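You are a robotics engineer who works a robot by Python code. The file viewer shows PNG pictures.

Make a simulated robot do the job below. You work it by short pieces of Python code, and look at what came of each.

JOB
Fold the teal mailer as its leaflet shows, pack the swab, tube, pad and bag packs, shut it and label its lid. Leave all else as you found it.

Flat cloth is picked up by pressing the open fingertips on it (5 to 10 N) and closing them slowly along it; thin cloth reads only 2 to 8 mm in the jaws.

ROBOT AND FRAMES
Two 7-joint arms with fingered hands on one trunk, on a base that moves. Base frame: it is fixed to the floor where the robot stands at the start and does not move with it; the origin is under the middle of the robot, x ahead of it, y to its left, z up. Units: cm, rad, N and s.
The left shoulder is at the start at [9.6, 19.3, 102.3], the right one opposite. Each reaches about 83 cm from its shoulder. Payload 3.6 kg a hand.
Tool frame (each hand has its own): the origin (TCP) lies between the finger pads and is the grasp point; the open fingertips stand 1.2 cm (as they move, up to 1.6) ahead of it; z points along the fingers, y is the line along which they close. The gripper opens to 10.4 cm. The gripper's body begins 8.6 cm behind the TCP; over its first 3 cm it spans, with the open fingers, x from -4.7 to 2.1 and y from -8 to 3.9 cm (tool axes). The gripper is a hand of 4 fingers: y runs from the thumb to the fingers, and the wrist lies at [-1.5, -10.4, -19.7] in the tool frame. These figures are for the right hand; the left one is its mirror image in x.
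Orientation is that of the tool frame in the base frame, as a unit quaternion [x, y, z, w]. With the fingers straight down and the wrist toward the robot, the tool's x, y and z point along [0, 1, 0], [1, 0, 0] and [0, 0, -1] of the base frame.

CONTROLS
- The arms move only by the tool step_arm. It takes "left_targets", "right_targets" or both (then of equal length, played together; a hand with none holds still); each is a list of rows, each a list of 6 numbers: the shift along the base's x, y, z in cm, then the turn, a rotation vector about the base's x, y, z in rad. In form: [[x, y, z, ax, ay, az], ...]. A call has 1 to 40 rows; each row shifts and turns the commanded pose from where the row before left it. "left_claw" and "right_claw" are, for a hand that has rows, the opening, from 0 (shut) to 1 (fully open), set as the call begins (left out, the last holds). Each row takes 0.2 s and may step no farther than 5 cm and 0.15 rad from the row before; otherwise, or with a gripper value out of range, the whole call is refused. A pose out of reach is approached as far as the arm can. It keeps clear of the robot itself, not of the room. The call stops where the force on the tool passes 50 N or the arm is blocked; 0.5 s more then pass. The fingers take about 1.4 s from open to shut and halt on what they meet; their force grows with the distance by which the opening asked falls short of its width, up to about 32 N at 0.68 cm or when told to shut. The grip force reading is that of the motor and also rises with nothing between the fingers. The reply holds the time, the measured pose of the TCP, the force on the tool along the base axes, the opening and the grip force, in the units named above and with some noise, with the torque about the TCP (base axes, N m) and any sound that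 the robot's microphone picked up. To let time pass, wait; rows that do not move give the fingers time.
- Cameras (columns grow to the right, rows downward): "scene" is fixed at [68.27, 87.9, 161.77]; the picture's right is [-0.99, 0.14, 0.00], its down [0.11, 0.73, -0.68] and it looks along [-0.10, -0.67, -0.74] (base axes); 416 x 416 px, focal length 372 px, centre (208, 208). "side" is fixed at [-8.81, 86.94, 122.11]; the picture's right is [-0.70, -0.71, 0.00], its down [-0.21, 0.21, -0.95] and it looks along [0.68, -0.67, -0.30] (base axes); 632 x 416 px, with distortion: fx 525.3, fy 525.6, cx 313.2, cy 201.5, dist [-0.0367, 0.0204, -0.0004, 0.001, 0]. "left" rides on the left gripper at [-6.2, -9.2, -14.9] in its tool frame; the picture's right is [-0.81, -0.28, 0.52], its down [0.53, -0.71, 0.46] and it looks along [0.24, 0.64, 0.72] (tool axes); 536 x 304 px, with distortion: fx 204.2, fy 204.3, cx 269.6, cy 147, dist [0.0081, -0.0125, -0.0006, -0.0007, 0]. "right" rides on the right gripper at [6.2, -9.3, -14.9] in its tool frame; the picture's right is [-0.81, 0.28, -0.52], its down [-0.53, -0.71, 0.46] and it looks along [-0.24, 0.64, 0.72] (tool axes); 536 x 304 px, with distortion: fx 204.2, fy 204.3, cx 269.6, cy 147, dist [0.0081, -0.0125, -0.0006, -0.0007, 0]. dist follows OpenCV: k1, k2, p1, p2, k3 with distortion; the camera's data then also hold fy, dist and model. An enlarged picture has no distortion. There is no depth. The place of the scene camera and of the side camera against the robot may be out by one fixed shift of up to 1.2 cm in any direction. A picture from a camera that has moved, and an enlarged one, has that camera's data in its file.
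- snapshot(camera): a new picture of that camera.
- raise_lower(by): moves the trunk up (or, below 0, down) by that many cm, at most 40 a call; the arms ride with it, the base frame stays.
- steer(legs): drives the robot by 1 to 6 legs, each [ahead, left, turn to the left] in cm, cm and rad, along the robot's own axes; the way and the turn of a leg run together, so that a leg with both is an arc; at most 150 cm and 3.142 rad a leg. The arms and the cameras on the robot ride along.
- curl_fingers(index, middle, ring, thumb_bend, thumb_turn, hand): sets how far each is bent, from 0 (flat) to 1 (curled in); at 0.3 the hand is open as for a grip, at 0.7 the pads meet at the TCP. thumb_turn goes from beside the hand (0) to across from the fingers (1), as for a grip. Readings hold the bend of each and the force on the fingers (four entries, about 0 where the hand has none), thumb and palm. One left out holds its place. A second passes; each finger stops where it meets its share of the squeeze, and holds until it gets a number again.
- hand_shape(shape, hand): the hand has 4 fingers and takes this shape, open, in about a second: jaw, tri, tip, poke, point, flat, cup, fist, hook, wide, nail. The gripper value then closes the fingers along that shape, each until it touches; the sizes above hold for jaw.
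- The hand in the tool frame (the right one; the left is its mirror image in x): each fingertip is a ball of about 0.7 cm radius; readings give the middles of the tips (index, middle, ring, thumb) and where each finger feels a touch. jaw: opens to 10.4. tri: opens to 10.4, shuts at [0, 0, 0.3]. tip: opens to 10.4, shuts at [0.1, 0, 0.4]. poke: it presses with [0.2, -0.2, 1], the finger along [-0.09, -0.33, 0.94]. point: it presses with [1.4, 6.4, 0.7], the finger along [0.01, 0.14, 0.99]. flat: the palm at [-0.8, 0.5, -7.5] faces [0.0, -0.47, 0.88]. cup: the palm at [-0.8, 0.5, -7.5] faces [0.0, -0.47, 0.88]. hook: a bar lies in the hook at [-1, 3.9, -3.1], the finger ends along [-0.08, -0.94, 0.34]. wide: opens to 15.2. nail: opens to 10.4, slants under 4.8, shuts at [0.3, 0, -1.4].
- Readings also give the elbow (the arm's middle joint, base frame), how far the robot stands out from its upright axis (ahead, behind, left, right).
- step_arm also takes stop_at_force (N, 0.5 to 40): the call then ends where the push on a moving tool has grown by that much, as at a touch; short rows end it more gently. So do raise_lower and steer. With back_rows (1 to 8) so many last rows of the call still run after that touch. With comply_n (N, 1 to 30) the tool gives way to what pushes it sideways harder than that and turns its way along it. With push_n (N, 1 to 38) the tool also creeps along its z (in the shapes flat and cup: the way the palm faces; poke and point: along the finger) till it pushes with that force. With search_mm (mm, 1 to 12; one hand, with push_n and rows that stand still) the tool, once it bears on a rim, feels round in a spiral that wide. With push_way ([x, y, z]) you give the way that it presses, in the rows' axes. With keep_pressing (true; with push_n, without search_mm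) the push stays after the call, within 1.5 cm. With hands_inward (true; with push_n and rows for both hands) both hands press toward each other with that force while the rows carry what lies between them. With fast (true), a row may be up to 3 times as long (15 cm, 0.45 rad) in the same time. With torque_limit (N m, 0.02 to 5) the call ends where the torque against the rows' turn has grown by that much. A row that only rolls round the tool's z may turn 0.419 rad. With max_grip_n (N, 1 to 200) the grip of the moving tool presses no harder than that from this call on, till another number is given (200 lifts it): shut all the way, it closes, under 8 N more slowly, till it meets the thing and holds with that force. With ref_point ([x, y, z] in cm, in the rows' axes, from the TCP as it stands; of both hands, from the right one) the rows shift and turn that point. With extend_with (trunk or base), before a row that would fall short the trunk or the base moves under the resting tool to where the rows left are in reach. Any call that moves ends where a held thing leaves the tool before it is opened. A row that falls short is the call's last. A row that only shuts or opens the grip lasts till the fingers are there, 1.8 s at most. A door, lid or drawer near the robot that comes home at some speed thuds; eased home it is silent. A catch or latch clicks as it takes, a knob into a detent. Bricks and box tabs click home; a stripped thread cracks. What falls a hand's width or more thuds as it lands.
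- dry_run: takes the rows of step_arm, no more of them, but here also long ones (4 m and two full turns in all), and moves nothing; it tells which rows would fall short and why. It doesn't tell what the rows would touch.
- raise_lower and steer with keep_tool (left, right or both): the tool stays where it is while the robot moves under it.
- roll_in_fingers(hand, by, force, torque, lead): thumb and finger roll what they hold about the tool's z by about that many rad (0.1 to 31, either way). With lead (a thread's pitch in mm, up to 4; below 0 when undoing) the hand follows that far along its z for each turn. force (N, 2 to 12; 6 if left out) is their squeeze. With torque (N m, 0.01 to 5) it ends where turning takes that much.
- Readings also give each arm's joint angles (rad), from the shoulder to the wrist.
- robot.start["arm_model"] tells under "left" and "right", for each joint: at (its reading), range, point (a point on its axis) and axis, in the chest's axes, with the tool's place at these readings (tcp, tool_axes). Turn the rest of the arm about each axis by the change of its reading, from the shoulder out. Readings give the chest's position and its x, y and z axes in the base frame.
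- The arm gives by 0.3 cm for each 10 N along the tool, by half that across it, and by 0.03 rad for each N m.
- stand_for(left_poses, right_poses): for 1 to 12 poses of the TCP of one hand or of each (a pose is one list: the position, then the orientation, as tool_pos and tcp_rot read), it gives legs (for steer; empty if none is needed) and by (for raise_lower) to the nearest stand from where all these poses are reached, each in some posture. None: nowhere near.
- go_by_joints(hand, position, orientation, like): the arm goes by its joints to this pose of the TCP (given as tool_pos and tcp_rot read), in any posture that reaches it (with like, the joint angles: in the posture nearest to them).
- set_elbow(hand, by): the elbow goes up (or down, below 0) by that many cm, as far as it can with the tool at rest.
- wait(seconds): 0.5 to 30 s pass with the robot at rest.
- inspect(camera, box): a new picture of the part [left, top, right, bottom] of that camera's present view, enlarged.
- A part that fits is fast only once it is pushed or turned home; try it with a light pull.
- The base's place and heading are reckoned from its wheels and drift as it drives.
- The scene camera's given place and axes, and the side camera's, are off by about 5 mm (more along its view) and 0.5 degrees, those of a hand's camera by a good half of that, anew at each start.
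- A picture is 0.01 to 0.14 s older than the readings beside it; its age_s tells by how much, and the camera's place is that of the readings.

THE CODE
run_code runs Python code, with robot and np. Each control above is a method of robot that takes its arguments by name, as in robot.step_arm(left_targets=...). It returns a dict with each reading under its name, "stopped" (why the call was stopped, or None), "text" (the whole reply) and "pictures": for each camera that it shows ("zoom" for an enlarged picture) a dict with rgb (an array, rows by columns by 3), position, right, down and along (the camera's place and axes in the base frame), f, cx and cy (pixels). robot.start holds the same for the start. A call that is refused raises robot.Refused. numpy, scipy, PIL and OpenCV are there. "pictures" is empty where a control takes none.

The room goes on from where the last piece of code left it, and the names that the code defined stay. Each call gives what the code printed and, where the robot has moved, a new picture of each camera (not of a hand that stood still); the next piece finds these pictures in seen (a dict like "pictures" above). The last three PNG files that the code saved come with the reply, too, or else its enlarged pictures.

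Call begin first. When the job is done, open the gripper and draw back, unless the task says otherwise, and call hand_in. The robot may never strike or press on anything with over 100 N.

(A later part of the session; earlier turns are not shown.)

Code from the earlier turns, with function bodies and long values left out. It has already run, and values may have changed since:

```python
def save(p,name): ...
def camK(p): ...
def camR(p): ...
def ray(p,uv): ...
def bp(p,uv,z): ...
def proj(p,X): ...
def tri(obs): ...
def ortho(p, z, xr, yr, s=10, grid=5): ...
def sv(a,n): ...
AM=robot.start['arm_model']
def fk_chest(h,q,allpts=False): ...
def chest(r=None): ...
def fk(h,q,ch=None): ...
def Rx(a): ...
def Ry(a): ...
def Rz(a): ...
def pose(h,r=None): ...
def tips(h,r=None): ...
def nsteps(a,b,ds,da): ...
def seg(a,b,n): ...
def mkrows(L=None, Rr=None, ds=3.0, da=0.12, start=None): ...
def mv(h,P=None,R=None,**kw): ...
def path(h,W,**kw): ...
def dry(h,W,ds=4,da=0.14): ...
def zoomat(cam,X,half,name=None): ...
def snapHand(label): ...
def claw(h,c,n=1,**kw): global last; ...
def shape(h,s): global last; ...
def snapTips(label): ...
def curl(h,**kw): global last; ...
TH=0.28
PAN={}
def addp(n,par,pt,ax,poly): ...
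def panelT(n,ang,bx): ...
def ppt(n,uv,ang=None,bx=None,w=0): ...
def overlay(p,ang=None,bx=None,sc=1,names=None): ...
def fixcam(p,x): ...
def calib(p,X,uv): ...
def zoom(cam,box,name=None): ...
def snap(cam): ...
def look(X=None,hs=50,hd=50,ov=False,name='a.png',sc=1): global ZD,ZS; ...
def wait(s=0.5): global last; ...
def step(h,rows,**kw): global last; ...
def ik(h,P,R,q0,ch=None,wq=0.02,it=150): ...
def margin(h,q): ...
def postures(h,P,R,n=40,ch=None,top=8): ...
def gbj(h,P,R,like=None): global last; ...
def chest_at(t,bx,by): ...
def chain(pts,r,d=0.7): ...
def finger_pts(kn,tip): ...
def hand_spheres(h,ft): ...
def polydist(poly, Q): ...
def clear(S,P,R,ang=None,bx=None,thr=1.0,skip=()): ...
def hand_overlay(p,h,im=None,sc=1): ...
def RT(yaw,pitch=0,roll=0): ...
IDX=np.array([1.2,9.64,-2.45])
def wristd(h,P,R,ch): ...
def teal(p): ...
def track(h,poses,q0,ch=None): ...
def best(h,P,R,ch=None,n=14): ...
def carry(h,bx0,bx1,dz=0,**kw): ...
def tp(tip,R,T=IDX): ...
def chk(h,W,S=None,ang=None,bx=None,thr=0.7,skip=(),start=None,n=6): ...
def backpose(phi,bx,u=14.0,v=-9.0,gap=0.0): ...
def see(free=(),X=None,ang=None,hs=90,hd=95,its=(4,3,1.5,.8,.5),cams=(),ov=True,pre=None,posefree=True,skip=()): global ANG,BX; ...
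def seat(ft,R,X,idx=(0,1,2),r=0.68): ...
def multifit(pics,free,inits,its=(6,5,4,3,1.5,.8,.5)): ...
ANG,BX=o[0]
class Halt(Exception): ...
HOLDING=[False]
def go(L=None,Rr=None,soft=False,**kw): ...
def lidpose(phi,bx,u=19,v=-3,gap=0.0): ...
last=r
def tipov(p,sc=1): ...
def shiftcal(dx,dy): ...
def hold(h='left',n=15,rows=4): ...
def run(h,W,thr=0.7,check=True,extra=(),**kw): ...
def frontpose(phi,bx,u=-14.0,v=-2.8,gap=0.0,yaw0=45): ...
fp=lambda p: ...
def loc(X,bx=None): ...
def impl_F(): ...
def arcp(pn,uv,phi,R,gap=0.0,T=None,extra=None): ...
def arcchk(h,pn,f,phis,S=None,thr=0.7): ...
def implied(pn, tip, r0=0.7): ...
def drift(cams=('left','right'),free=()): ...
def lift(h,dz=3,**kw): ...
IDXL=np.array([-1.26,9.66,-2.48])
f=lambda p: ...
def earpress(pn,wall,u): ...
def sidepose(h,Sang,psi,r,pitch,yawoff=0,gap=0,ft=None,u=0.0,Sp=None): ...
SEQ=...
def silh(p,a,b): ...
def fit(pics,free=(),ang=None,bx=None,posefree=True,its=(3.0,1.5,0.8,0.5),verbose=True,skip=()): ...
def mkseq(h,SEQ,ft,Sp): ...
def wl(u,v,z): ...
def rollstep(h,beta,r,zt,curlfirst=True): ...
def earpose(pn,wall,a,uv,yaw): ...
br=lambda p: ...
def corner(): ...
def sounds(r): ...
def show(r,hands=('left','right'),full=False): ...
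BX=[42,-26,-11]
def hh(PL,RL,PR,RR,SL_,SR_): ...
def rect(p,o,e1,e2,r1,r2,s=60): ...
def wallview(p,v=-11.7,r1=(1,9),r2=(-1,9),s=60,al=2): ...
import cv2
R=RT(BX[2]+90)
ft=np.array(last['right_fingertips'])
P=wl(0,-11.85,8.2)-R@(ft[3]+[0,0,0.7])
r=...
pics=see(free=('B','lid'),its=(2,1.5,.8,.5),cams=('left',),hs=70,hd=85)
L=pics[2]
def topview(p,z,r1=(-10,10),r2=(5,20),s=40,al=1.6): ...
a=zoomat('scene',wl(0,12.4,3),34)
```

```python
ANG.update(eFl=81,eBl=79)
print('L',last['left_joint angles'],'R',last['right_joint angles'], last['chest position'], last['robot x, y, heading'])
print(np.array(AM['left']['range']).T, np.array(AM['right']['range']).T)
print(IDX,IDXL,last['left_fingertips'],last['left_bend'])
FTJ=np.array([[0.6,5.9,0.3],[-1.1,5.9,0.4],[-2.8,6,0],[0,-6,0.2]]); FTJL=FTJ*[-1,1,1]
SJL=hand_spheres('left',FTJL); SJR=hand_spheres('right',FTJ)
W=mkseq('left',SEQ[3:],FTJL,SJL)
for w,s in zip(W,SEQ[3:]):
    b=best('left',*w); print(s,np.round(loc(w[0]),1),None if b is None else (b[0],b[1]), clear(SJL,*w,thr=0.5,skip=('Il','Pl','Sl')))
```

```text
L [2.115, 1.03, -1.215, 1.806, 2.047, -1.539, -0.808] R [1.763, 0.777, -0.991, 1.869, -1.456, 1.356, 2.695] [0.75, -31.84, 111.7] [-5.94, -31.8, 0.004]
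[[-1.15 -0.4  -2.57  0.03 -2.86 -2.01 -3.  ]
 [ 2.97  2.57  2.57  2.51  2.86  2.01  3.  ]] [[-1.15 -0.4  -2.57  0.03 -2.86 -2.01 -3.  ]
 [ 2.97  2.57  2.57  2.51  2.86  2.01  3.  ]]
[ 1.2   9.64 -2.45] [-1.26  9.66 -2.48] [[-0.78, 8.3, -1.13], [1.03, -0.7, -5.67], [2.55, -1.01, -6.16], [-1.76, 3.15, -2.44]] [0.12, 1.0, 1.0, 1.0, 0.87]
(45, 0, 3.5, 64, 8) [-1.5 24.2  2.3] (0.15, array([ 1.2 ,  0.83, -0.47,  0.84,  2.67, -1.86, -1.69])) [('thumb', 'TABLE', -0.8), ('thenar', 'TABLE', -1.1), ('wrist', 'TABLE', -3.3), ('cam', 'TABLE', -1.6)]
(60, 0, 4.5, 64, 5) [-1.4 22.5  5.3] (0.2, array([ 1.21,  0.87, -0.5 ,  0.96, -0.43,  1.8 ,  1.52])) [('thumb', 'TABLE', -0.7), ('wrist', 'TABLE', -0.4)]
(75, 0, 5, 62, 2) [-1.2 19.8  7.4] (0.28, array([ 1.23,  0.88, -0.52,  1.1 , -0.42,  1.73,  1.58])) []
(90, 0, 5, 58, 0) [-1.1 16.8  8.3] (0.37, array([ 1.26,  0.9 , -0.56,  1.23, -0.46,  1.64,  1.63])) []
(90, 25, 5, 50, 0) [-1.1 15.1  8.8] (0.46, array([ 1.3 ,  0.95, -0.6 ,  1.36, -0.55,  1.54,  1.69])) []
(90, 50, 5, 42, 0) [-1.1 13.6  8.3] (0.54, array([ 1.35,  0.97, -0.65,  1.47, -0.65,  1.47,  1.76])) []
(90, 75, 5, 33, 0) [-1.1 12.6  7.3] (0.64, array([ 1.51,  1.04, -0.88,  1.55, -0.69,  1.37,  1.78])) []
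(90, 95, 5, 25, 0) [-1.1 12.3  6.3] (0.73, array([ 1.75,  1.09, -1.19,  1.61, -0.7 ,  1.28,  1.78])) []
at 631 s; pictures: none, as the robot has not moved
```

```python
for n in ('eFl','eBl','Sl','Pl','Il','Dl','T','lid'): print(n,PAN[n]['pt'],PAN[n]['ax'],np.round(PAN[n]['poly'],2).tolist())
def earpath(pn,angs,R,T,d=5.0,z=4.6):
    sg=1 if pn[1]=='B' else -1
    uv=(sg*(7.85+z),PAN[pn]['pt'][1]+d)
    return [((ppt(pn,uv,{**ANG,pn:a},w=-(TH+0.7))-R@T,R),{**ANG,pn:a}) for a in angs]
q0=np.array(last['left_joint angles'])
FTP=np.array(last['left_fingertips']); SP=hand_spheres('left',FTP)
res={}
for pn in ('eBl','eFl'):
  out=[]
  for nm,S,T,own in (('thumb',SJL,FTJL[3],'thumb'),('index',SP,FTP[0],'index')):
    for yaw in range(-130,1,15):
      for pitch in (-30,-15,0,15):
        for roll in (-20,0,20):
            R=RT(BX[2]+yaw,pitch,roll); W=earpath(pn,(75,100,125,145),R,T)
            c=9
            for w,a in W:
                for k,n,dd in clear(S,*w,ang=a,thr=2.0):
                    if k==own and n==pn: 
                        if dd<-0.35: c=min(c,dd)
                    else: c=min(c,dd)
            if c>0.3: out.append((c,nm,yaw,pitch,roll))
  out.sort(reverse=True); res[pn]=out; print(pn,len(out),out[:25])
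```

```text
eFl [ 0.  12.1  0. ] [1. 0. 0.] [[-8.15, 12.1, 0.0], [-8.15, 19.4, 0.0], [-13.4, 19.4, 0.0], [-14.6, 17.2, 0.0], [-15.0, 12.1, 0.0]]
eBl [ 0.  12.1  0. ] [1. 0. 0.] [[8.15, 12.1, 0.0], [8.15, 19.4, 0.0], [13.4, 19.4, 0.0], [14.6, 17.2, 0.0], [15.0, 12.1, 0.0]]
Sl [ 0.  12.4  0. ] [1. 0. 0.] [[-7.95, 12.4, 0.0], [-7.95, 19.8, 0.0], [7.95, 19.8, 0.0], [7.95, 12.4, 0.0]]
Pl [ 0.  19.8  0. ] [1. 0. 0.] [[-7.6, 19.8, 0.0], [-7.6, 20.5, 0.0], [7.6, 20.5, 0.0], [7.6, 19.8, 0.0]]
Il [ 0.  20.5  0. ] [1. 0. 0.] [[-7.55, 20.5, 0.0], [-7.3, 27.5, 0.0], [7.3, 27.5, 0.0], [7.55, 20.5, 0.0]]
Dl [ 0.  11.2  0. ] [1. 0. 0.] [[15.2, 11.2, 0.0], [15.7, 12.7, 0.0], [17.0, 14.3, 0.0], [19.0, 15.9, 0.0], [21.7, 17.55, 0.0], [27.8, 17.55, 0.0], [29.7, 11.2, 0.0]]
T [30.6  0.   0. ] [ 0. -1.  0.] [[30.6, -10.7, 0.0], [35.6, -10.7, 0.0], [36.7, -10.2, 0.0], [37.1, -9.1, 0.0], [37.1, 9.1, 0.0], [36.7, 10.2, 0.0], [35.6, 10.7, 0.0], [30.6, 10.7, 0.0]]
lid [15.2  0.   0. ] [ 0. -1.  0.] [[15.2, -11.2, 0.0], [30.6, -11.2, 0.0], [30.6, 11.2, 0.0], [15.2, 11.2, 0.0]]
eBl 27 [(9, 'thumb', -100, 15, 20), (9, 'thumb', -100, 0, 20), (9, 'thumb', -115, 0, 20), (9, 'index', -10, -30, -20), (1.6, 'index', -85, 15, 20), (1.6, 'index', -85, 0, 20), (1.4, 'index', -40, -15, -20), (1.3, 'index', -55, -15, 0), (1.2, 'thumb', -130, 0, 20), (1.2, 'index', -70, 15, 20), (1.2, 'index', -70, 15, -20), (1.2, 'index', -70, 0, 0), (1.1, 'index', -70, 15, 0), (1.0, 'index', -40, -15, 0), (0.9, 'thumb', -100, -15, 20), (0.9, 'thumb', -115, -15, 20), (0.9, 'thumb', -130, -15, 20), (0.9, 'index', -25, -15, -20), (0.9, 'index', -85, 15, -20), (0.7, 'thumb', -85, 15, 20), (0.7, 'index', -70, 0, 20), (0.7, 'index', -70, -15, 0), (0.6, 'thumb', -115, 15, 20), (0.6, 'index', -10, -15, 0), (0.6, 'index', -10, -15, -20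)]
eFl 39 [(9, 'thumb', -70, 15, -20), (9, 'thumb', -70, 0, 0), (9, 'thumb', -85, 15, 0), (9, 'thumb', -85, 0, 0), (2.0, 'thumb', -70, 15, 0), (1.9, 'index', -100, 0, 20), (1.8, 'index', -85, 15, 0), (1.8, 'index', -85, 15, -20), (1.8, 'index', -100, -15, 0), (1.7, 'index', -85, 0, 0), (1.6, 'index', -85, 0, -20), (1.6, 'index', -130, -15, 20), (1.5, 'thumb', -55, 15, 0), (1.4, 'thumb', -70, 0, -20), (1.4, 'thumb', -85, 15, 20), (1.4, 'index', -85, -15, 0), (1.4, 'index', -85, -15, -20), (1.3, 'index', -85, 15, 20), (1.2, 'index', -70, -15, -20), (1.1, 'thumb', -85, 15, -20), (1.1, 'index', -115, -15, 0), (1.0, 'index', -100, 15, 20), (0.9, 'thumb', -55, 0, 0), (0.9, 'thumb', -130, 15, 20), (0.9, 'index', -70, 0, -20)]
at 631 s; pictures: none, as the robot has not moved
```

```python
R=RT(BX[2]+90)
mv('right',wl(-0.5,-12.05,11.5),R,quiet=True)
shape('right','jaw'); claw('right',0.35,4)
print(last['right_fingertips'],last['right_joint angles'])
run('right',[(wl(-0.5,-12.05,4.0),R)],stop_at_force=4,ds=1.0)
claw('right',0,8,max_grip_n=18); show(last,['right']); print(np.round(loc(tips('right')),1))
HOLDING[0]=True
P,R=pose('right')
mv('right',P+[0,3.0,0],R,ds=0.5)
pics=see(free=('B','lid'),pre=('lid',),its=(2,1.5,.8,.5),hs=70,hd=85)
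print(np.round(loc(tips('right')),1))
```

```text
[[0.59, 2.49, 0.38], [-1.12, 2.48, 0.41], [-2.71, 2.57, -0.01], [0.07, -2.55, 0.28]] [1.84, 0.778, -0.956, 1.97, -1.414, 1.41, 2.836]
 seg 0 {}
r pos [39.08, -38.52, 90.44] F [-0.1, -0.2, -0.3] w 3.7 ff [0.0, 0.0, 0.0, 0.0, 0.0, 0.0]
r pos [39.08, -38.52, 90.44] F [-0.2, 0.5, -0.5] w 0.27 ff [10.6, 4.2, 2.0, 0.0, 16.8, 0.0]
  >> right_touch: [[0.54, 0.29, 0.42], [-1.05, 0.13, 0.27], [-2.69, -0.19, -0.01], [-0.09, -0.7, 0.31]]
[[ -1.2 -11.1   3.7]
 [  0.5 -11.3   3.7]
 [  2.2 -11.4   4.2]
 [ -0.7 -13.    3.8]]
r pos [38.96, -35.46, 90.51] F [-0.1, 1.1, 0.4] w 0.23 ff [9.6, 4.4, 3.0, 0.0, 17.3, 0.0]
  >> right_touch: [[0.56, 0.36, 0.42], [-1.02, 0.13, 0.39], [-2.72, -0.14, 0.15], [0.04, -0.66, 0.3]]
fit bx [ 44.91 -24.83  -1.27] {'B': 91.7, 'lid': 2.1} n [162, 61] med 0.14
[[ -6.1 -10.    3.8]
 [ -4.6 -10.3   3.8]
 [ -2.9 -10.6   4. ]
 [ -5.9 -11.9   3.9]]
at 643 s; pictures: scene, right, side, a.png
```

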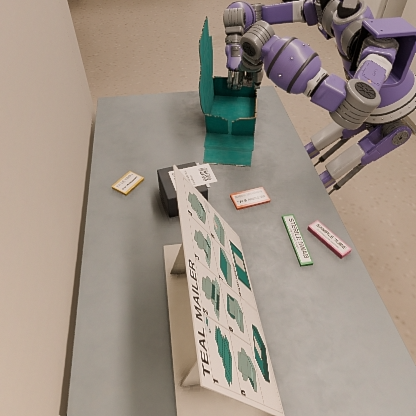

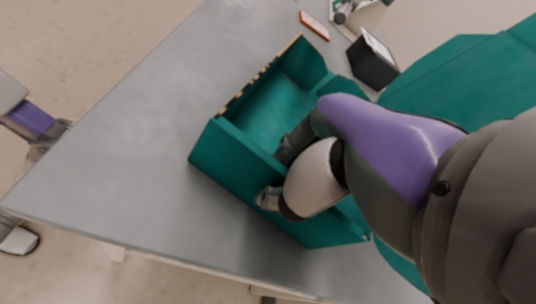

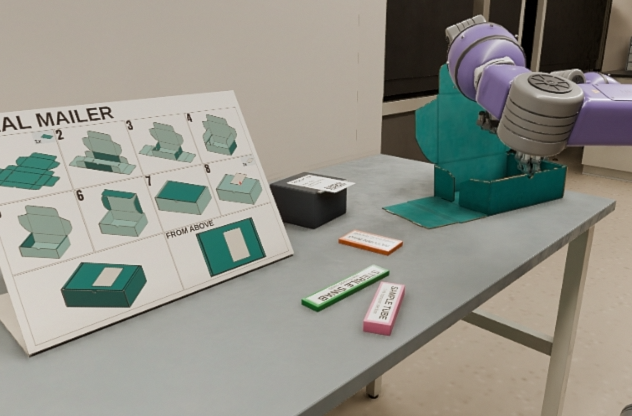

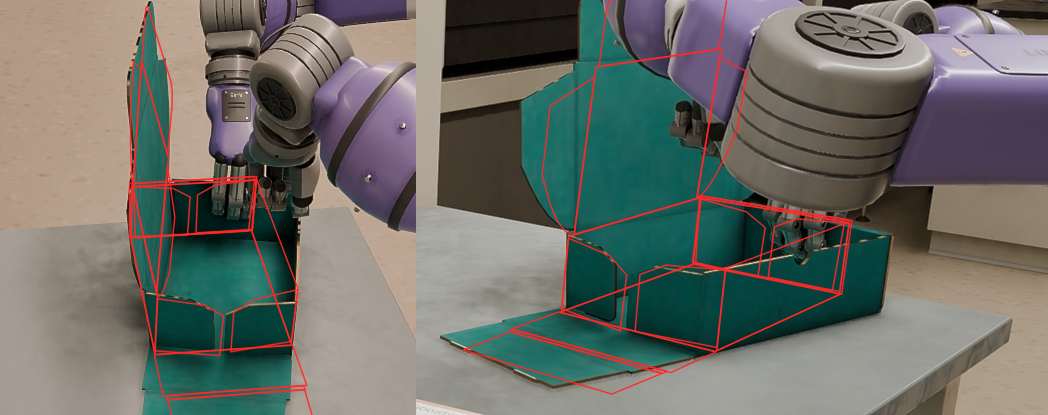

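```python
BX=[42.96,-24.1,-17]; ANG.update(B=86,lid=1)
claw('right',0.35,6); HOLDING[0]=False
P,R=pose('right'); mv('right',P+[0,0,7.5],R,ds=1.5,stop_at_force=4)
pics=see(free=('B','lid'),pre=('lid',),its=(2,1.5,.8,.5),hs=70,hd=85)
```

```text
r pos [39.05, -35.55, 97.98] F [-0.9, -0.4, 0.3] w 3.56 ff [0.0, 0.0, 0.0, 0.0, 0.0, 0.0]
fit bx [ 42.52 -23.84 -14.88] {'B': 84.5, 'lid': 1.1} n [174, 222] med 0.07
at 649 s; pictures: scene, right, side, a.png
```

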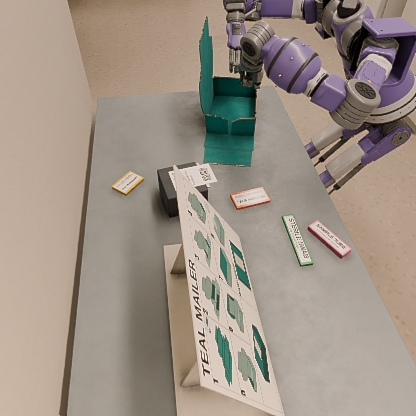

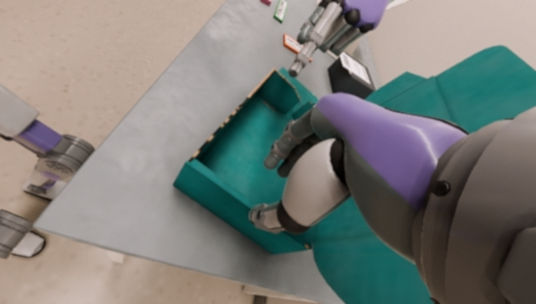

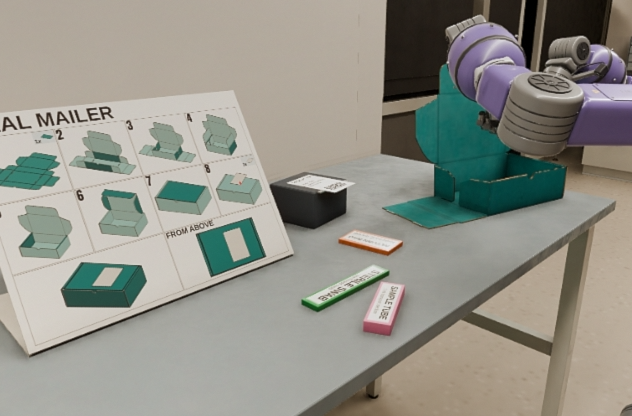

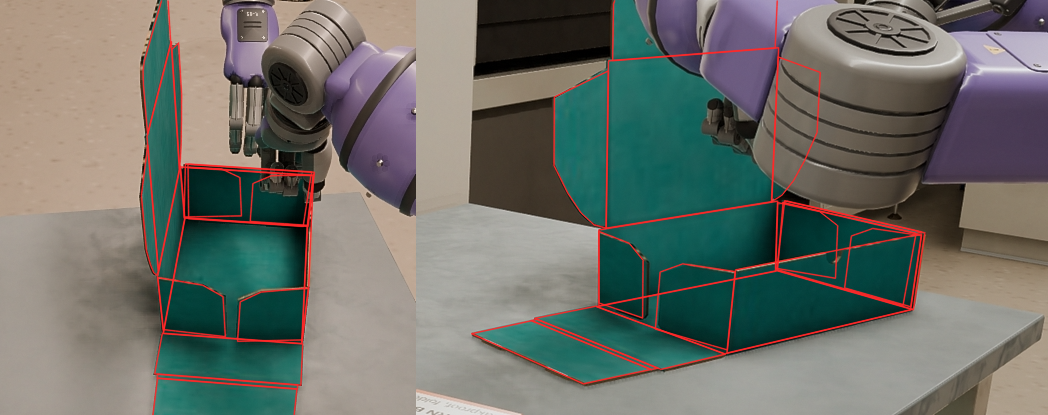

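```python
PL,RL=pose('left')
run('left',[(np.array([36,-2,103.]),RT(-85,0))])
R=RT(BX[2]+8)
run('right',[(wl(-5,-8,12.5),RT(40)),(wl(-8.0,-4.0,11),R)],extra=[(wl(-8.0,-4.0,4.2),R)])
print(last['right_joint angles'])
look(hs=70,hd=85)
```

```text
seg 0 {}
l pos [36.03, -2.08, 102.87] F [0.2, 0.6, -0.1] w 3.97 ff [0.1, 0.0, 0.0, 0.0, 0.0, 0.1]
 seg 0 {}
 seg 1 {}
right hand would fall short: row 1, 2, 3 (row 1: joint 1, 7 at its end (1 is at the shoulder); short by 4.3 cm and 0.506 rad; another posture of the arm reaches the last pose; with extend_with the robot looks for a place from which the rows are in reach)
right fingertips at the last pose, as now bent (base frame): [[36.4, -25.4, 90.2], [36.1, -27.0, 90.2], [36.0, -28.6, 90.6], [31.1, -25.2, 90.3]]
Traceback (most recent call last):
  File "code109", line 4, in <module>
    run('right',[(wl(-5,-8,12.5),RT(40)),(wl(-8.0,-4.0,11),R)],extra=[(wl(-8.0,-4.0,4.2),R)])
    ~~~^^^^^^^^^^^^^^^^^^^^^^^^^^^^^^^^^^^^^^^^^^^^^^^^^^^^^^^^^^^^^^^^^^^^^^^^^^^^^^^^^^^^^^
  File "code53", line 10, in run
    if 'every row' not in t: print(t); raise Halt('dry')
                                       ^^^^^^^^^^^^^^^^^
Halt: dry
at 650 s; pictures: scene, left, side
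```

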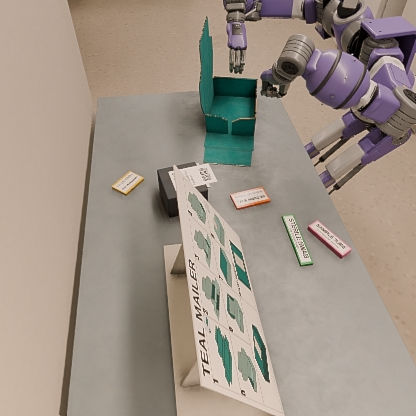

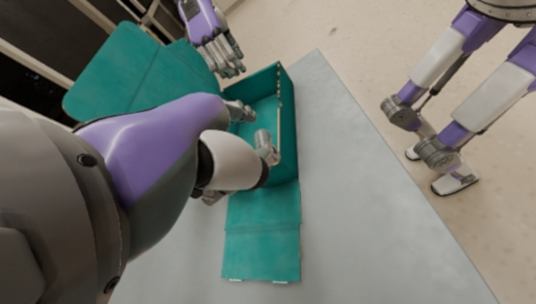

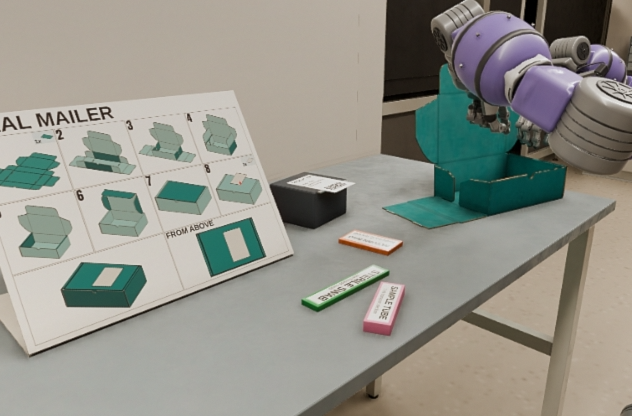

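```python
R=RT(BX[2]+8); o=postures('right',wl(-8.0,-4.0,4.2),R,n=60,top=12)
print(); o2=postures('right',np.array([34.7,-29.6,90.5]),RT(16),n=60,top=8)
print(); o3=postures('right',*pose('right'),n=60,top=8)
print(last['right_elbow'], last['chest position'])
```

```text
0.0 [ 2.97 -0.13 -2.16  2.19 -1.73  1.02 -0.75] elbow [ 24.26 -44.76 132.2 ]
0.0 [ 2.02  0.14 -1.5   2.19  0.92 -2.01  1.99] elbow [ 33.53 -52.75 107.19]
0.0 [ 2.02  0.14 -1.5   2.19 -2.22  2.01 -1.15] elbow [ 33.53 -52.75 107.19]
0.0 [ 2.02  0.14 -1.5   2.19  0.92 -2.01  1.99] elbow [ 33.53 -52.75 107.19]
0.0 [ 2.02  0.14 -1.5   2.19  0.92 -2.01  1.99] elbow [ 33.53 -52.75 107.18]
0.0 [ 2.02  0.14 -1.5   2.19  0.92 -2.01  1.99] elbow [ 33.53 -52.75 107.19]

0.16 [ 1.8   0.41 -1.28  2.36  0.77 -1.84  1.4 ] elbow [ 30.75 -60.93 101.51]
0.16 [ 1.86  0.42 -1.35  2.36 -2.33  1.8  -1.69] elbow [ 31.13 -61.37 103.36]
0.16 [ 2.5   0.39 -1.91  2.36 -2.13  1.3  -1.31] elbow [ 30.71 -60.42 120.39]
0.02 [ 1.59  0.33 -1.11  2.36 -2.5   1.99 -1.92] elbow [ 29.07 -58.84  96.05]
0.0 [ 1.56  0.32 -1.08  2.36  0.62 -2.01  1.19] elbow [ 28.72 -58.4   95.22]
0.0 [ 1.56  0.32 -1.08  2.36 -2.53  2.01 -1.95] elbow [ 28.73 -58.42  95.25]

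0.52 [ 2.18  0.8  -1.39  1.99  1.84 -1.12 -0.27] elbow [ 26.19 -71.48 112.13]
0.52 [ 1.85  0.7  -0.98  1.99  1.67 -1.39 -0.22] elbow [ 27.25 -69.43 105.15]
0.45 [ 1.7   0.6  -0.77  1.99  1.57 -1.56 -0.21] elbow [ 27.69 -67.05 101.17]
0.35 [ 1.62  0.53 -0.66  1.99  1.51 -1.66 -0.21] elbow [ 27.86 -65.29  99.05]
0.23 [-0.8   2.33  1.55  1.99  1.94 -1.   -0.31] elbow [ 25.58 -71.67 115.45]
0.2 [-0.53  2.37  1.22  1.99  2.12 -0.82 -0.42] elbow [ 24.46 -70.95 120.76]
0.17 [-0.45  2.4   1.11  1.99 -0.93  0.76  2.66] elbow [ 24.02 -70.36 122.68]
0.17 [ 1.52  0.39 -0.49  1.99  1.4  -1.84 -0.23] elbow [ 27.98 -61.67  95.88]
[27.23, -69.44, 104.77] [0.75, -31.84, 111.7]
at 650 s; pictures: none, as the robot has not moved
```

```python
import time
c0,Rc0=chest()
BX0=list(BX); BXN=[42.5,-23.5,8.0]
PR=[(wl(-8.0,-4.0,4.2),RT(BX[2]+8))]
BX=BXN
PR+=[(wl(-8.0,-4.0,4.2),RT(BX[2]+8)),(wl(-6.8,-4.0,8.2),RT(BX[2]+8))]
PLs=[earpath('eBl',(145,),RT(BX[2]-97,5,18),FTJL[3])[0][0],earpath('eFl',(80,),RT(BX[2]-82,5,0),FTJL[3])[0][0],(wl(-5,41,-2),RT(BX[2]-90,15))]
PLs+=mkseq('left',[(60,0,4.5,45,0),(90,0,5,45,0),(90,95,5,25,0)],FTJL,SJL)+[(wl(0,12,4),RT(BX[2]-90,-10))]
BX=BX0
t0=time.time()
for dx in (0,-6):
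  for dy in (0,8,16):
    for dz in (0,8,16):
        ch=(c0+[dx,dy,dz],Rc0)
        f=lambda h,w:(lambda b: -1 if b is None else b[0])(best(h,*w,ch=ch,n=8))
        print(dx,dy,dz,[f('right',w) for w in PR],[f('left',w) for w in PLs])
print(time.time()-t0)
```

```text
0 0 0 [0.07, 0.19, 0.0] [0.35, 0.31, 0.47, 0.51, 0.68, 0.68, 0.29]
0 0 8 [0.15, 0.24, 0.25] [0.29, 0.49, 0.43, 0.44, 0.66, 0.75, 0.26]
0 0 16 [0.3, 0.36, 0.26] [0.73, 0.6, 0.4, 0.34, 0.54, 0.82, 0.3]
0 8 0 [0.0, 0.0, 0.09] [0.14, 0.27, 0.55, 0.77, 0.61, 0.55, 0.03]
0 8 8 [0.0, 0.09, 0.09] [0.14, 0.27, 0.67, 0.68, 0.79, 0.62, 0.14]
0 8 16 [0.14, 0.22, 0.18] [0.73, 0.42, 0.65, 0.55, 0.72, 0.77, 0.11]
0 16 0 [-1, -1, 0.02] [0.15, 0.02, 0.7, 0.64, 0.54, 0.31, -1]
0 16 8 [0.0, 0.02, 0.02] [0.05, -1, 0.82, 0.77, 0.65, 0.56, -1]
0 16 16 [0.14, 0.15, 0.12] [0.61, 0.33, 0.79, 0.7, 0.83, 0.71, -1]
-6 0 0 [0.45, 0.09, 0.06] [0.22, 0.39, 0.16, 0.4, 0.44, 0.56, 0.19]
-6 0 8 [0.0, 0.26, 0.2] [0.26, 0.34, 0.24, 0.33, 0.56, 0.76, 0.16]
-6 0 16 [0.2, 0.47, 0.39] [0.94, 0.71, -1, 0.23, 0.46, 0.76, 0.2]
-6 8 0 [-1, 0.16, 0.11] [0.13, 0.31, 0.6, 0.68, 0.49, 0.42, 0.0]
-6 8 8 [0.01, 0.29, 0.27] [0.78, 0.19, 0.5, 0.61, 0.81, 0.88, 0.08]
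-6 8 16 [0.24, 0.41, 0.39] [0.88, 0.52, 0.52, 0.49, 0.68, 0.88, 0.04]
-6 16 0 [0.0, 0.18, 0.22] [0.22, 0.08, 0.75, 0.88, 0.79, 0.26, -1]
-6 16 8 [0.11, 0.23, 0.24] [0.66, 0.02, 0.71, 0.84, 0.9, 0.8, -1]
-6 16 16 [0.32, 0.35, 0.32] [0.66, 0.39, 0.74, 0.68, 0.88, 0.97, 0.07]
38.72430992126465
at 650 s; pictures: none, as the robot has not moved
```

```python
last=robot.raise_lower(by=15); show(last); print(last['chest position'],last['chest axes'],last['trunk travel left (down, up)'])
o=postures('right',*PR[0],n=60,top=6); print(); o=postures('right',*PR[2],n=60,top=6)
print(last['right_joint angles'],last['left_joint angles'])
```

```text
l pos [36.02, -1.98, 117.85] F [0.1, 0.0, 0.3] w 3.97 ff [0.1, 0.1, 0.0, 0.0, 0.0, 0.1]
r pos [39.19, -35.44, 112.7] F [0.3, 0.2, 0.8] w 3.56 ff [0.0, 0.0, 0.0, 0.1, 0.0, 0.0]
[-3.62, -31.85, 126.9] [[0.9527, -0.0004, -0.3038], [0.0004, 1.0, -0.0001], [0.3038, -0.0001, 0.9527]] [-48.8, 4.8]
0.36 [ 1.98 -0.02 -2.21  1.93 -2.29  1.34 -0.81] elbow [ 29.45 -48.22 127.6 ]
0.23 [ 1.33  0.21 -1.59  1.93  0.38 -1.78  1.74] elbow [ 24.73 -54.79 109.91]
0.21 [ 0.62 -0.03 -0.91  1.93 -0.33 -1.8   0.92] elbow [  9.48 -47.77  97.22]
0.17 [ 1.12  0.19 -1.39  1.93  0.2  -1.84  1.53] elbow [ 21.28 -54.32 105.26]
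0.16 [ 0.4  -0.24 -0.71  1.93 -0.59 -1.65  0.62] elbow [  3.08 -41.71  96.79]
0.15 [ 1.04  0.18 -1.31  1.93  0.12 -1.85  1.44] elbow [ 19.71 -53.83 103.59]

0.45 [ 1.46  0.43 -1.55  2.06  0.53 -1.46  1.36] elbow [ 25.3  -61.63 114.43]
0.45 [ 1.24  0.41 -1.32  2.06  0.43 -1.56  1.17] elbow [ 22.63 -60.92 109.19]
0.4 [ 1.14  0.38 -1.22  2.06  0.37 -1.6   1.07] elbow [ 21.09 -60.12 106.8 ]
0.39 [ 1.1   0.36 -1.18  2.06  0.35 -1.62  1.03] elbow [ 20.51 -59.75 105.97]
0.38 [ 1.83  0.37 -1.94  2.06 -2.48  1.25 -1.47] elbow [ 28.23 -59.99 123.87]
0.35 [ 0.99  0.31 -1.06  2.06  0.28 -1.66  0.91] elbow [ 18.56 -58.34 103.53]
[1.59, 0.634, -0.979, 1.813, -1.494, 1.41, 2.805] [1.408, 1.107, -0.545, 1.648, 1.963, -1.805, -0.859]
at 652 s; pictures: scene, right, left, side
```

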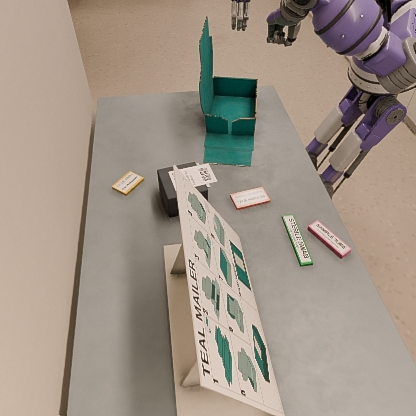

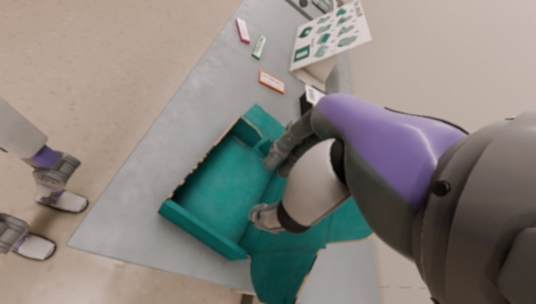

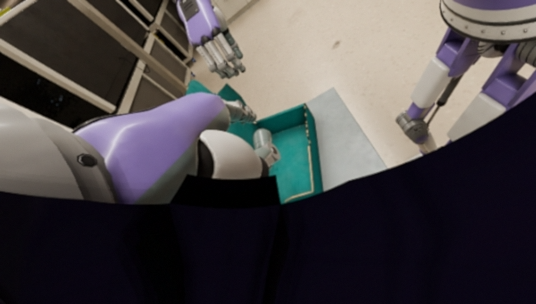

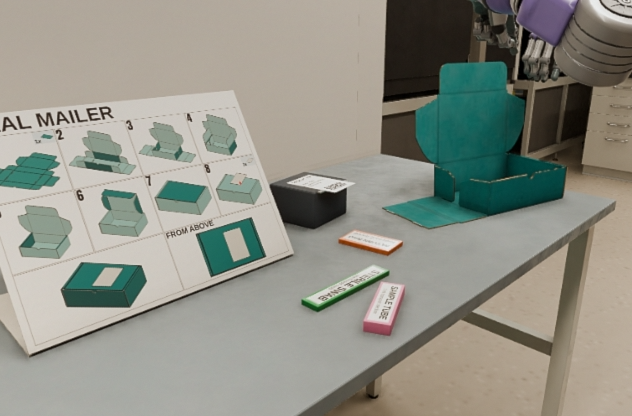

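```python
run('right',[(np.array([34,-58,108.]),RT(75))])
def jpath(h,q1,n=12,S=None):
    q0=np.array(last[h+'_joint angles']); S=S or hand_spheres(h,last[h+'_fingertips'])
    for f in np.linspace(0,1,n):
        P,R,pts,_=fk(h,q0+(np.array(q1)-q0)*f); print(round(f,2),np.round(P),np.round(pts[3]),clear(S,P,R,thr=4))
Pt=np.array([32,-55,104.]); Rt=RT(10)
q,e,el=ik('right',Pt,Rt,[1.3,0.6,-1.3,2.0,0.45,-1.5,1.0]); print(q,e,last['right_joint angles']); jpath('right',q)
```

```text
seg 0 {}
r pos [33.98, -57.94, 108.39] F [0.0, -0.5, -0.3] w 3.56 ff [0.0, 0.1, 0.1, 0.1, 0.0, 0.0]
[ 1.23  1.42 -1.    2.49  0.94 -1.19  0.96] 3.275392787734374e-06 [1.236, 1.333, -0.778, 1.953, -1.199, 1.295, 2.374]
0.0 [ 34. -58. 108.] [  7. -81. 122.] []
0.09 [ 35. -52. 111.] [  7. -81. 122.] []
0.18 [ 35. -48. 115.] [  7. -81. 123.] []
0.27 [ 37. -45. 119.] [  6. -81. 123.] []
0.36 [ 38. -44. 122.] [  6. -81. 123.] []
0.45 [ 40. -44. 124.] [  6. -81. 123.] []
0.55 [ 42. -46. 124.] [  6. -81. 123.] []
0.64 [ 44. -48. 122.] [  6. -81. 123.] []
0.73 [ 44. -50. 118.] [  5. -81. 123.] []
0.82 [ 42. -51. 113.] [  5. -82. 123.] []
0.91 [ 38. -53. 108.] [  5. -82. 123.] []
1.0 [ 32. -55. 104.] [  5. -82. 123.] []
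at 655 s; pictures: scene, right, side
```

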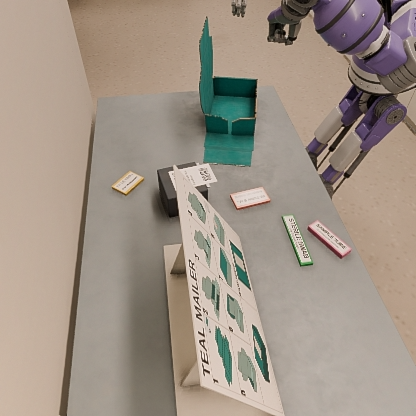

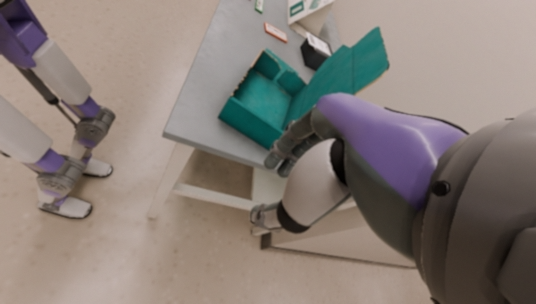

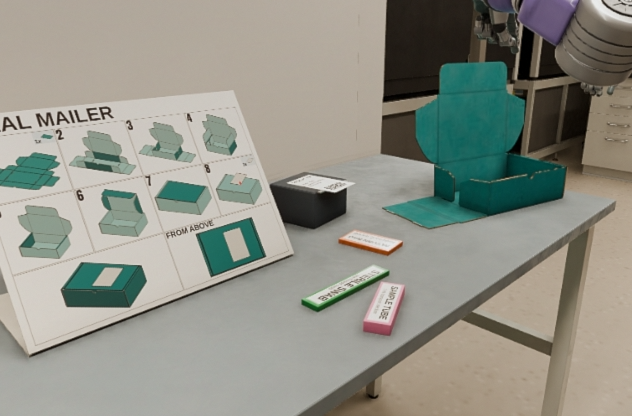

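```python
Pt=np.array([35,-56,103.]); Rt=RT(25)
q,e,el=ik('right',Pt,Rt,[1.3,0.9,-1.1,2.2,0.7,-1.3,0.7]); print(q,e); jpath('right',q,n=7)
gbj('right',Pt,Rt,like=q); show(last,['right']); print(last['right_joint angles'])
R=RT(BX[2]+8)
run('right',[(np.array([32,-40,101.]),RT(10)),(wl(-8.0,-4.0,11),R)],extra=[(wl(-8.0,-4.0,4.2),R)])
print(last['right_joint angles'])
look(hs=70,hd=85)
```

```text
[ 1.2   1.41 -0.97  2.29  1.15 -0.99  0.5 ] 2.3021035705112293e-06
0.0 [ 34. -58. 108.] [  7. -81. 122.] []
0.17 [ 36. -49. 114.] [  7. -81. 122.] []
0.33 [ 39. -46. 121.] [  6. -81. 123.] []
0.5 [ 44. -47. 124.] [  6. -81. 123.] []
0.67 [ 47. -51. 120.] [  6. -81. 123.] []
0.83 [ 44. -54. 111.] [  5. -81. 123.] []
1.0 [ 35. -56. 103.] [  5. -82. 123.] []
r pos [34.87, -56.0, 103.02] F [-0.4, 0.5, 0.8] w 3.56 ff [0.0, 0.1, 0.0, 0.0, 0.0, 0.1]
[1.183, 1.414, -0.965, 2.295, 1.152, -0.988, 0.499]
 seg 0 {}
 seg 1 {}
r pos [33.89, -25.58, 97.17] F [0.1, -0.3, 1.3] w 3.56 ff [0.0, 0.0, 0.0, 0.1, 0.0, 0.0]
[1.269, 0.161, -1.344, 2.012, 0.367, -1.99, 1.553]
at 661 s; pictures: scene, right, side, a.png
```

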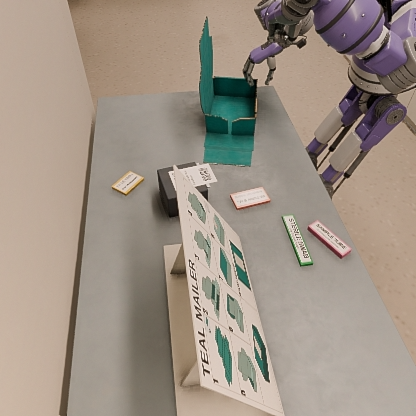

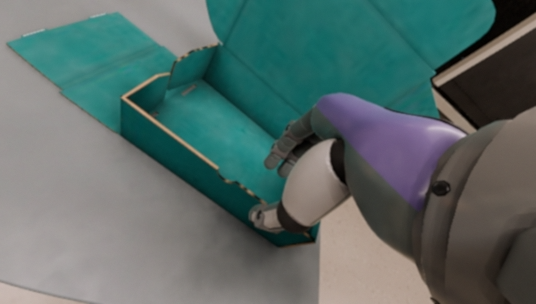

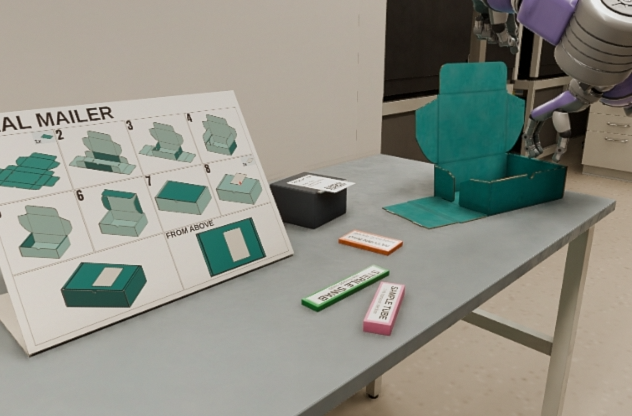

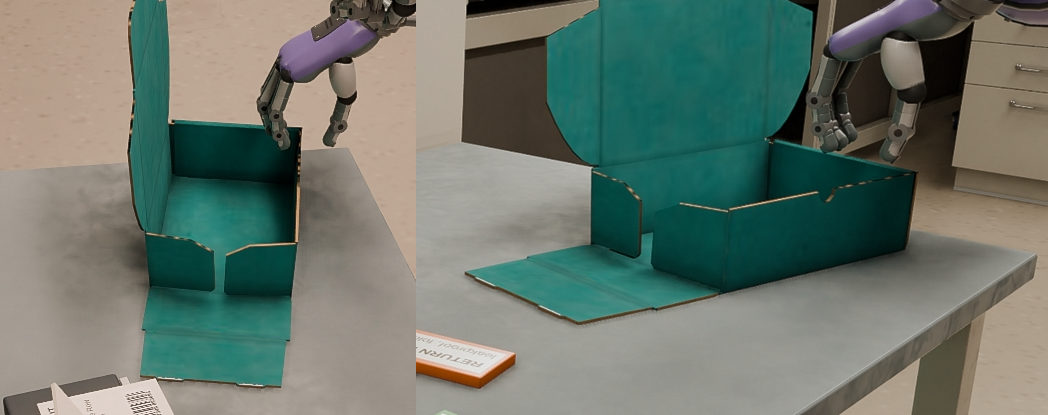

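```python
run('right',[(wl(-8.0,-4.0,4.2),R)],stop_at_force=4,ds=1.0)
claw('right',0,8,max_grip_n=22); show(last,['right']); HOLDING[0]=True
pics=see(free=('B',),pre=('lid',),its=(2,1.5,.8,.5),hs=70,hd=85,ov=False)
carry('right',BX,BXN,ds=0.4,da=0.025); BX=list(BXN); BX[2]-=2
pics=see(free=('B','lid'),pre=('lid',),its=(2,1.5,.8,.5),hs=70,hd=85)
print(np.round(loc(tips('right')),1),last['right_joint angles'])
```

```text
seg 0 {}
r pos [33.82, -25.72, 90.66] F [-0.7, -0.6, 0.9] w 3.56 ff [0.0, 0.0, 0.1, 0.0, 0.0, 0.2]
r pos [33.82, -25.71, 90.67] F [0.4, 0.4, -0.4] w 0.0 ff [12.0, 4.9, 3.3, 0.0, 20.3, 0.1]
  >> right_touch: [[0.84, 0.28, 0.38], [-1.05, -0.01, 0.31], [-2.68, -0.24, -0.04], [-0.02, -0.12, 0.24]]
fit bx [ 42.15 -23.8  -15.47] {'B': 84.3} n [183, 219] med 0.07
r pos [35.53, -28.59, 90.77] F [-0.3, 0.5, -0.3] w 0.0 ff [12.3, 5.8, 3.1, 0.1, 21.0, 0.0]
  >> right_touch: [[0.58, 0.24, 0.39], [-0.96, -0.03, 0.34], [-2.53, -0.24, 0.0], [-0.15, -0.08, 0.33]]
fit bx [ 42.98 -24.06   5.32] {'B': 85.1, 'lid': -0.6} n [216, 226] med 0.08
[[-7.3 -3.3  4.1]
 [-7.1 -4.8  4.1]
 [-7.1 -6.5  4.4]
 [-8.4 -3.9  4.1]] [1.319, 0.443, -1.529, 2.032, 0.408, -1.424, 1.309]
at 670 s; pictures: scene, right, side, a.png
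```

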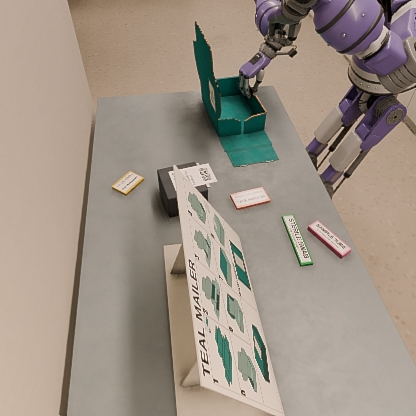

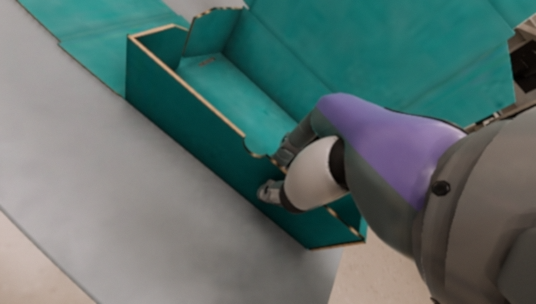

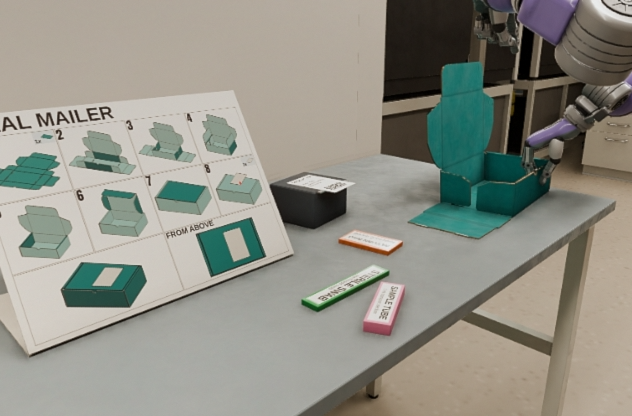

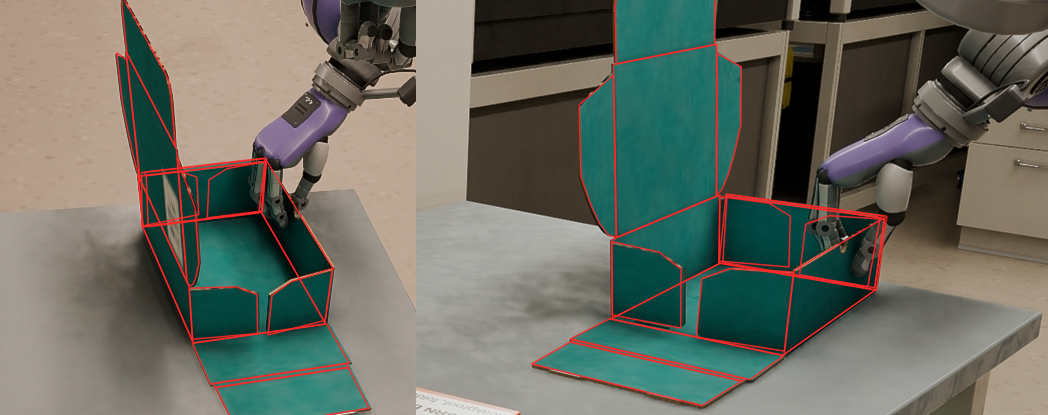

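```python
hold('right',12)
ANG.update(eFl=81,eBl=79)
FTP=np.array(last['left_fingertips']); SP=hand_spheres('left',FTP); print(FTP)
SR=hand_spheres('right',last['right_fingertips'])
for pn,opts in (('eBl',[(-55,-15,0),(-70,0,0),(-65,-8,0),(-85,0,20)]),('eFl',[(-85,0,0),(-95,-10,0),(-85,15,0)])):
    for yaw,pitch,roll in opts:
        R=RT(BX[2]+yaw,pitch,roll); W=earpath(pn,(65,100,125,148),R,FTP[0])
        print(pn,yaw,pitch,roll,[clear(SP,*w,ang=a,thr=1.2) for w,a in W], hh(*W[-1][0],*pose('right'),SP,SR), [t[:2] for t in track('left',[w for w,a in W],last['left_joint angles'])])
```

```text
r pos [35.53, -28.5, 90.56] F [-1.0, 0.0, 13.2] w 0.0 ff [12.6, 5.9, 3.9, 0.0, 23.9, 0.1]
  >> right_touch: [[0.47, 0.34, 0.35], [-1.02, -0.02, 0.23], [-2.57, -0.41, -0.01], [-0.16, -0.12, 0.24]]
[[-0.78  8.3  -1.13]
 [ 1.03 -0.7  -5.67]
 [ 2.55 -1.01 -6.16]
 [-1.76  3.15 -2.44]]
eBl -55 -15 0 [[('index', 'eBl', -0.2)], [('index', 'eBl', -0.1)], [('index', 'eBl', -0.1)], [('index', 'eBl', 0.0)]] [(12.8, 'index', 'index'), (13.7, 'index', 'palm')] [(np.float64(0.0), 0.75), (np.float64(0.0), 0.74), (np.float64(0.0), 0.72), (np.float64(0.0), 0.7)]
eBl -70 0 0 [[('index', 'eBl', 0.0)], [('index', 'eBl', 0.0)], [('index', 'eBl', -0.0)], [('index', 'eBl', 0.0)]] [(13.0, 'index', 'index'), (14.2, 'index', 'middle')] [(np.float64(0.0), 0.84), (np.float64(0.0), 0.88), (np.float64(0.0), 0.88), (np.float64(0.0), 0.87)]
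eBl -65 -8 0 [[('index', 'eBl', -0.1)], [('index', 'eBl', 0.0)], [('index', 'eBl', 0.0)], [('index', 'eBl', 0.0)]] [(12.8, 'index', 'index'), (14.0, 'index', 'palm')] [(np.float64(0.0), 0.8), (np.float64(0.0), 0.82), (np.float64(0.0), 0.81), (np.float64(0.0), 0.8)]
eBl -85 0 20 [[('index', 'eBl', -0.1)], [('index', 'eBl', 0.0)], [('index', 'eBl', 0.0)], [('index', 'eBl', 0.0)]] [(12.7, 'index', 'index'), (14.0, 'index', 'middle')] [(np.float64(0.0), 0.98), (np.float64(0.0), 0.94), (np.float64(0.0), 0.92), (np.float64(0.0), 0.96)]
eFl -85 0 0 [[('index', 'eFl', 0.0)], [('index', 'eFl', -0.0)], [('index', 'eFl', 0.0)], [('index', 'eFl', -0.0)]] [(9.7, 'index', 'index'), (10.9, 'index', 'palm')] [(np.float64(0.0), 0.76), (np.float64(0.0), 0.77), (np.float64(0.0), 0.79), (np.float64(0.0), 0.82)]
eFl -95 -10 0 [[('index', 'eFl', 0.0)], [('index', 'eFl', -0.0)], [('index', 'eFl', -0.0)], [('index', 'eFl', -0.1)]] [(9.4, 'index', 'index'), (10.5, 'index', 'palm')] [(np.float64(0.0), 0.57), (np.float64(0.0), 0.56), (np.float64(0.0), 0.57), (np.float64(0.0), 0.59)]
eFl -85 15 0 [[('index', 'eFl', 0.0)], [('index', 'eFl', -0.0)], [('index', 'eFl', 0.0)], [('index', 'eFl', -0.0)]] [(9.7, 'index', 'index'), (11.3, 'index', 'middle')] [(np.float64(0.0), 0.76), (np.float64(0.0), 0.79), (np.float64(0.0), 0.84), (np.float64(0.0), 0.9)]
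at 671 s; pictures: scene, side
```

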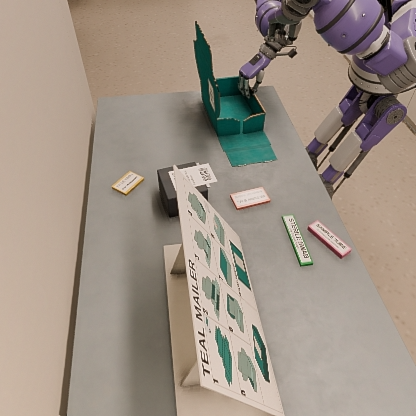

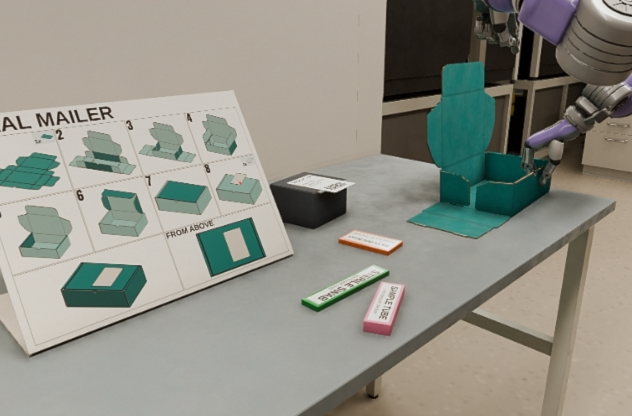

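```python
R=RT(BX[2]-68,-5,0); W=[w for w,a in earpath('eBl',(62,80,95,110,122,134,142,148),R,FTP[0])]
run('left',[(W[0][0]+[0,3,8],R),W[0]],extra=W[1:])
path('left',W[1:],ds=0.6,stop_at_force=8); print(np.round(loc(tips('left'))[0],1))
look(hs=55,hd=70)
```

```text
seg 0 {}
 seg 1 {}
l pos [42.7, -0.4, 91.1] F [0.9, -0.7, 0.5] w 3.97 ff [0.1, 0.1, 0.0, 0.0, 0.0, 0.0]
l pos [43.8, -7.54, 90.97] F [-2.0, 0.2, -0.5] w 3.88 ff [1.6, 0.0, 0.1, 0.1, 0.1, 0.0]
  >> left_touch: [[-0.53, 8.89, -0.78], -, -, -]
[4.6 8.5 4.9]
at 678 s; pictures: scene, left, side, a.png
```

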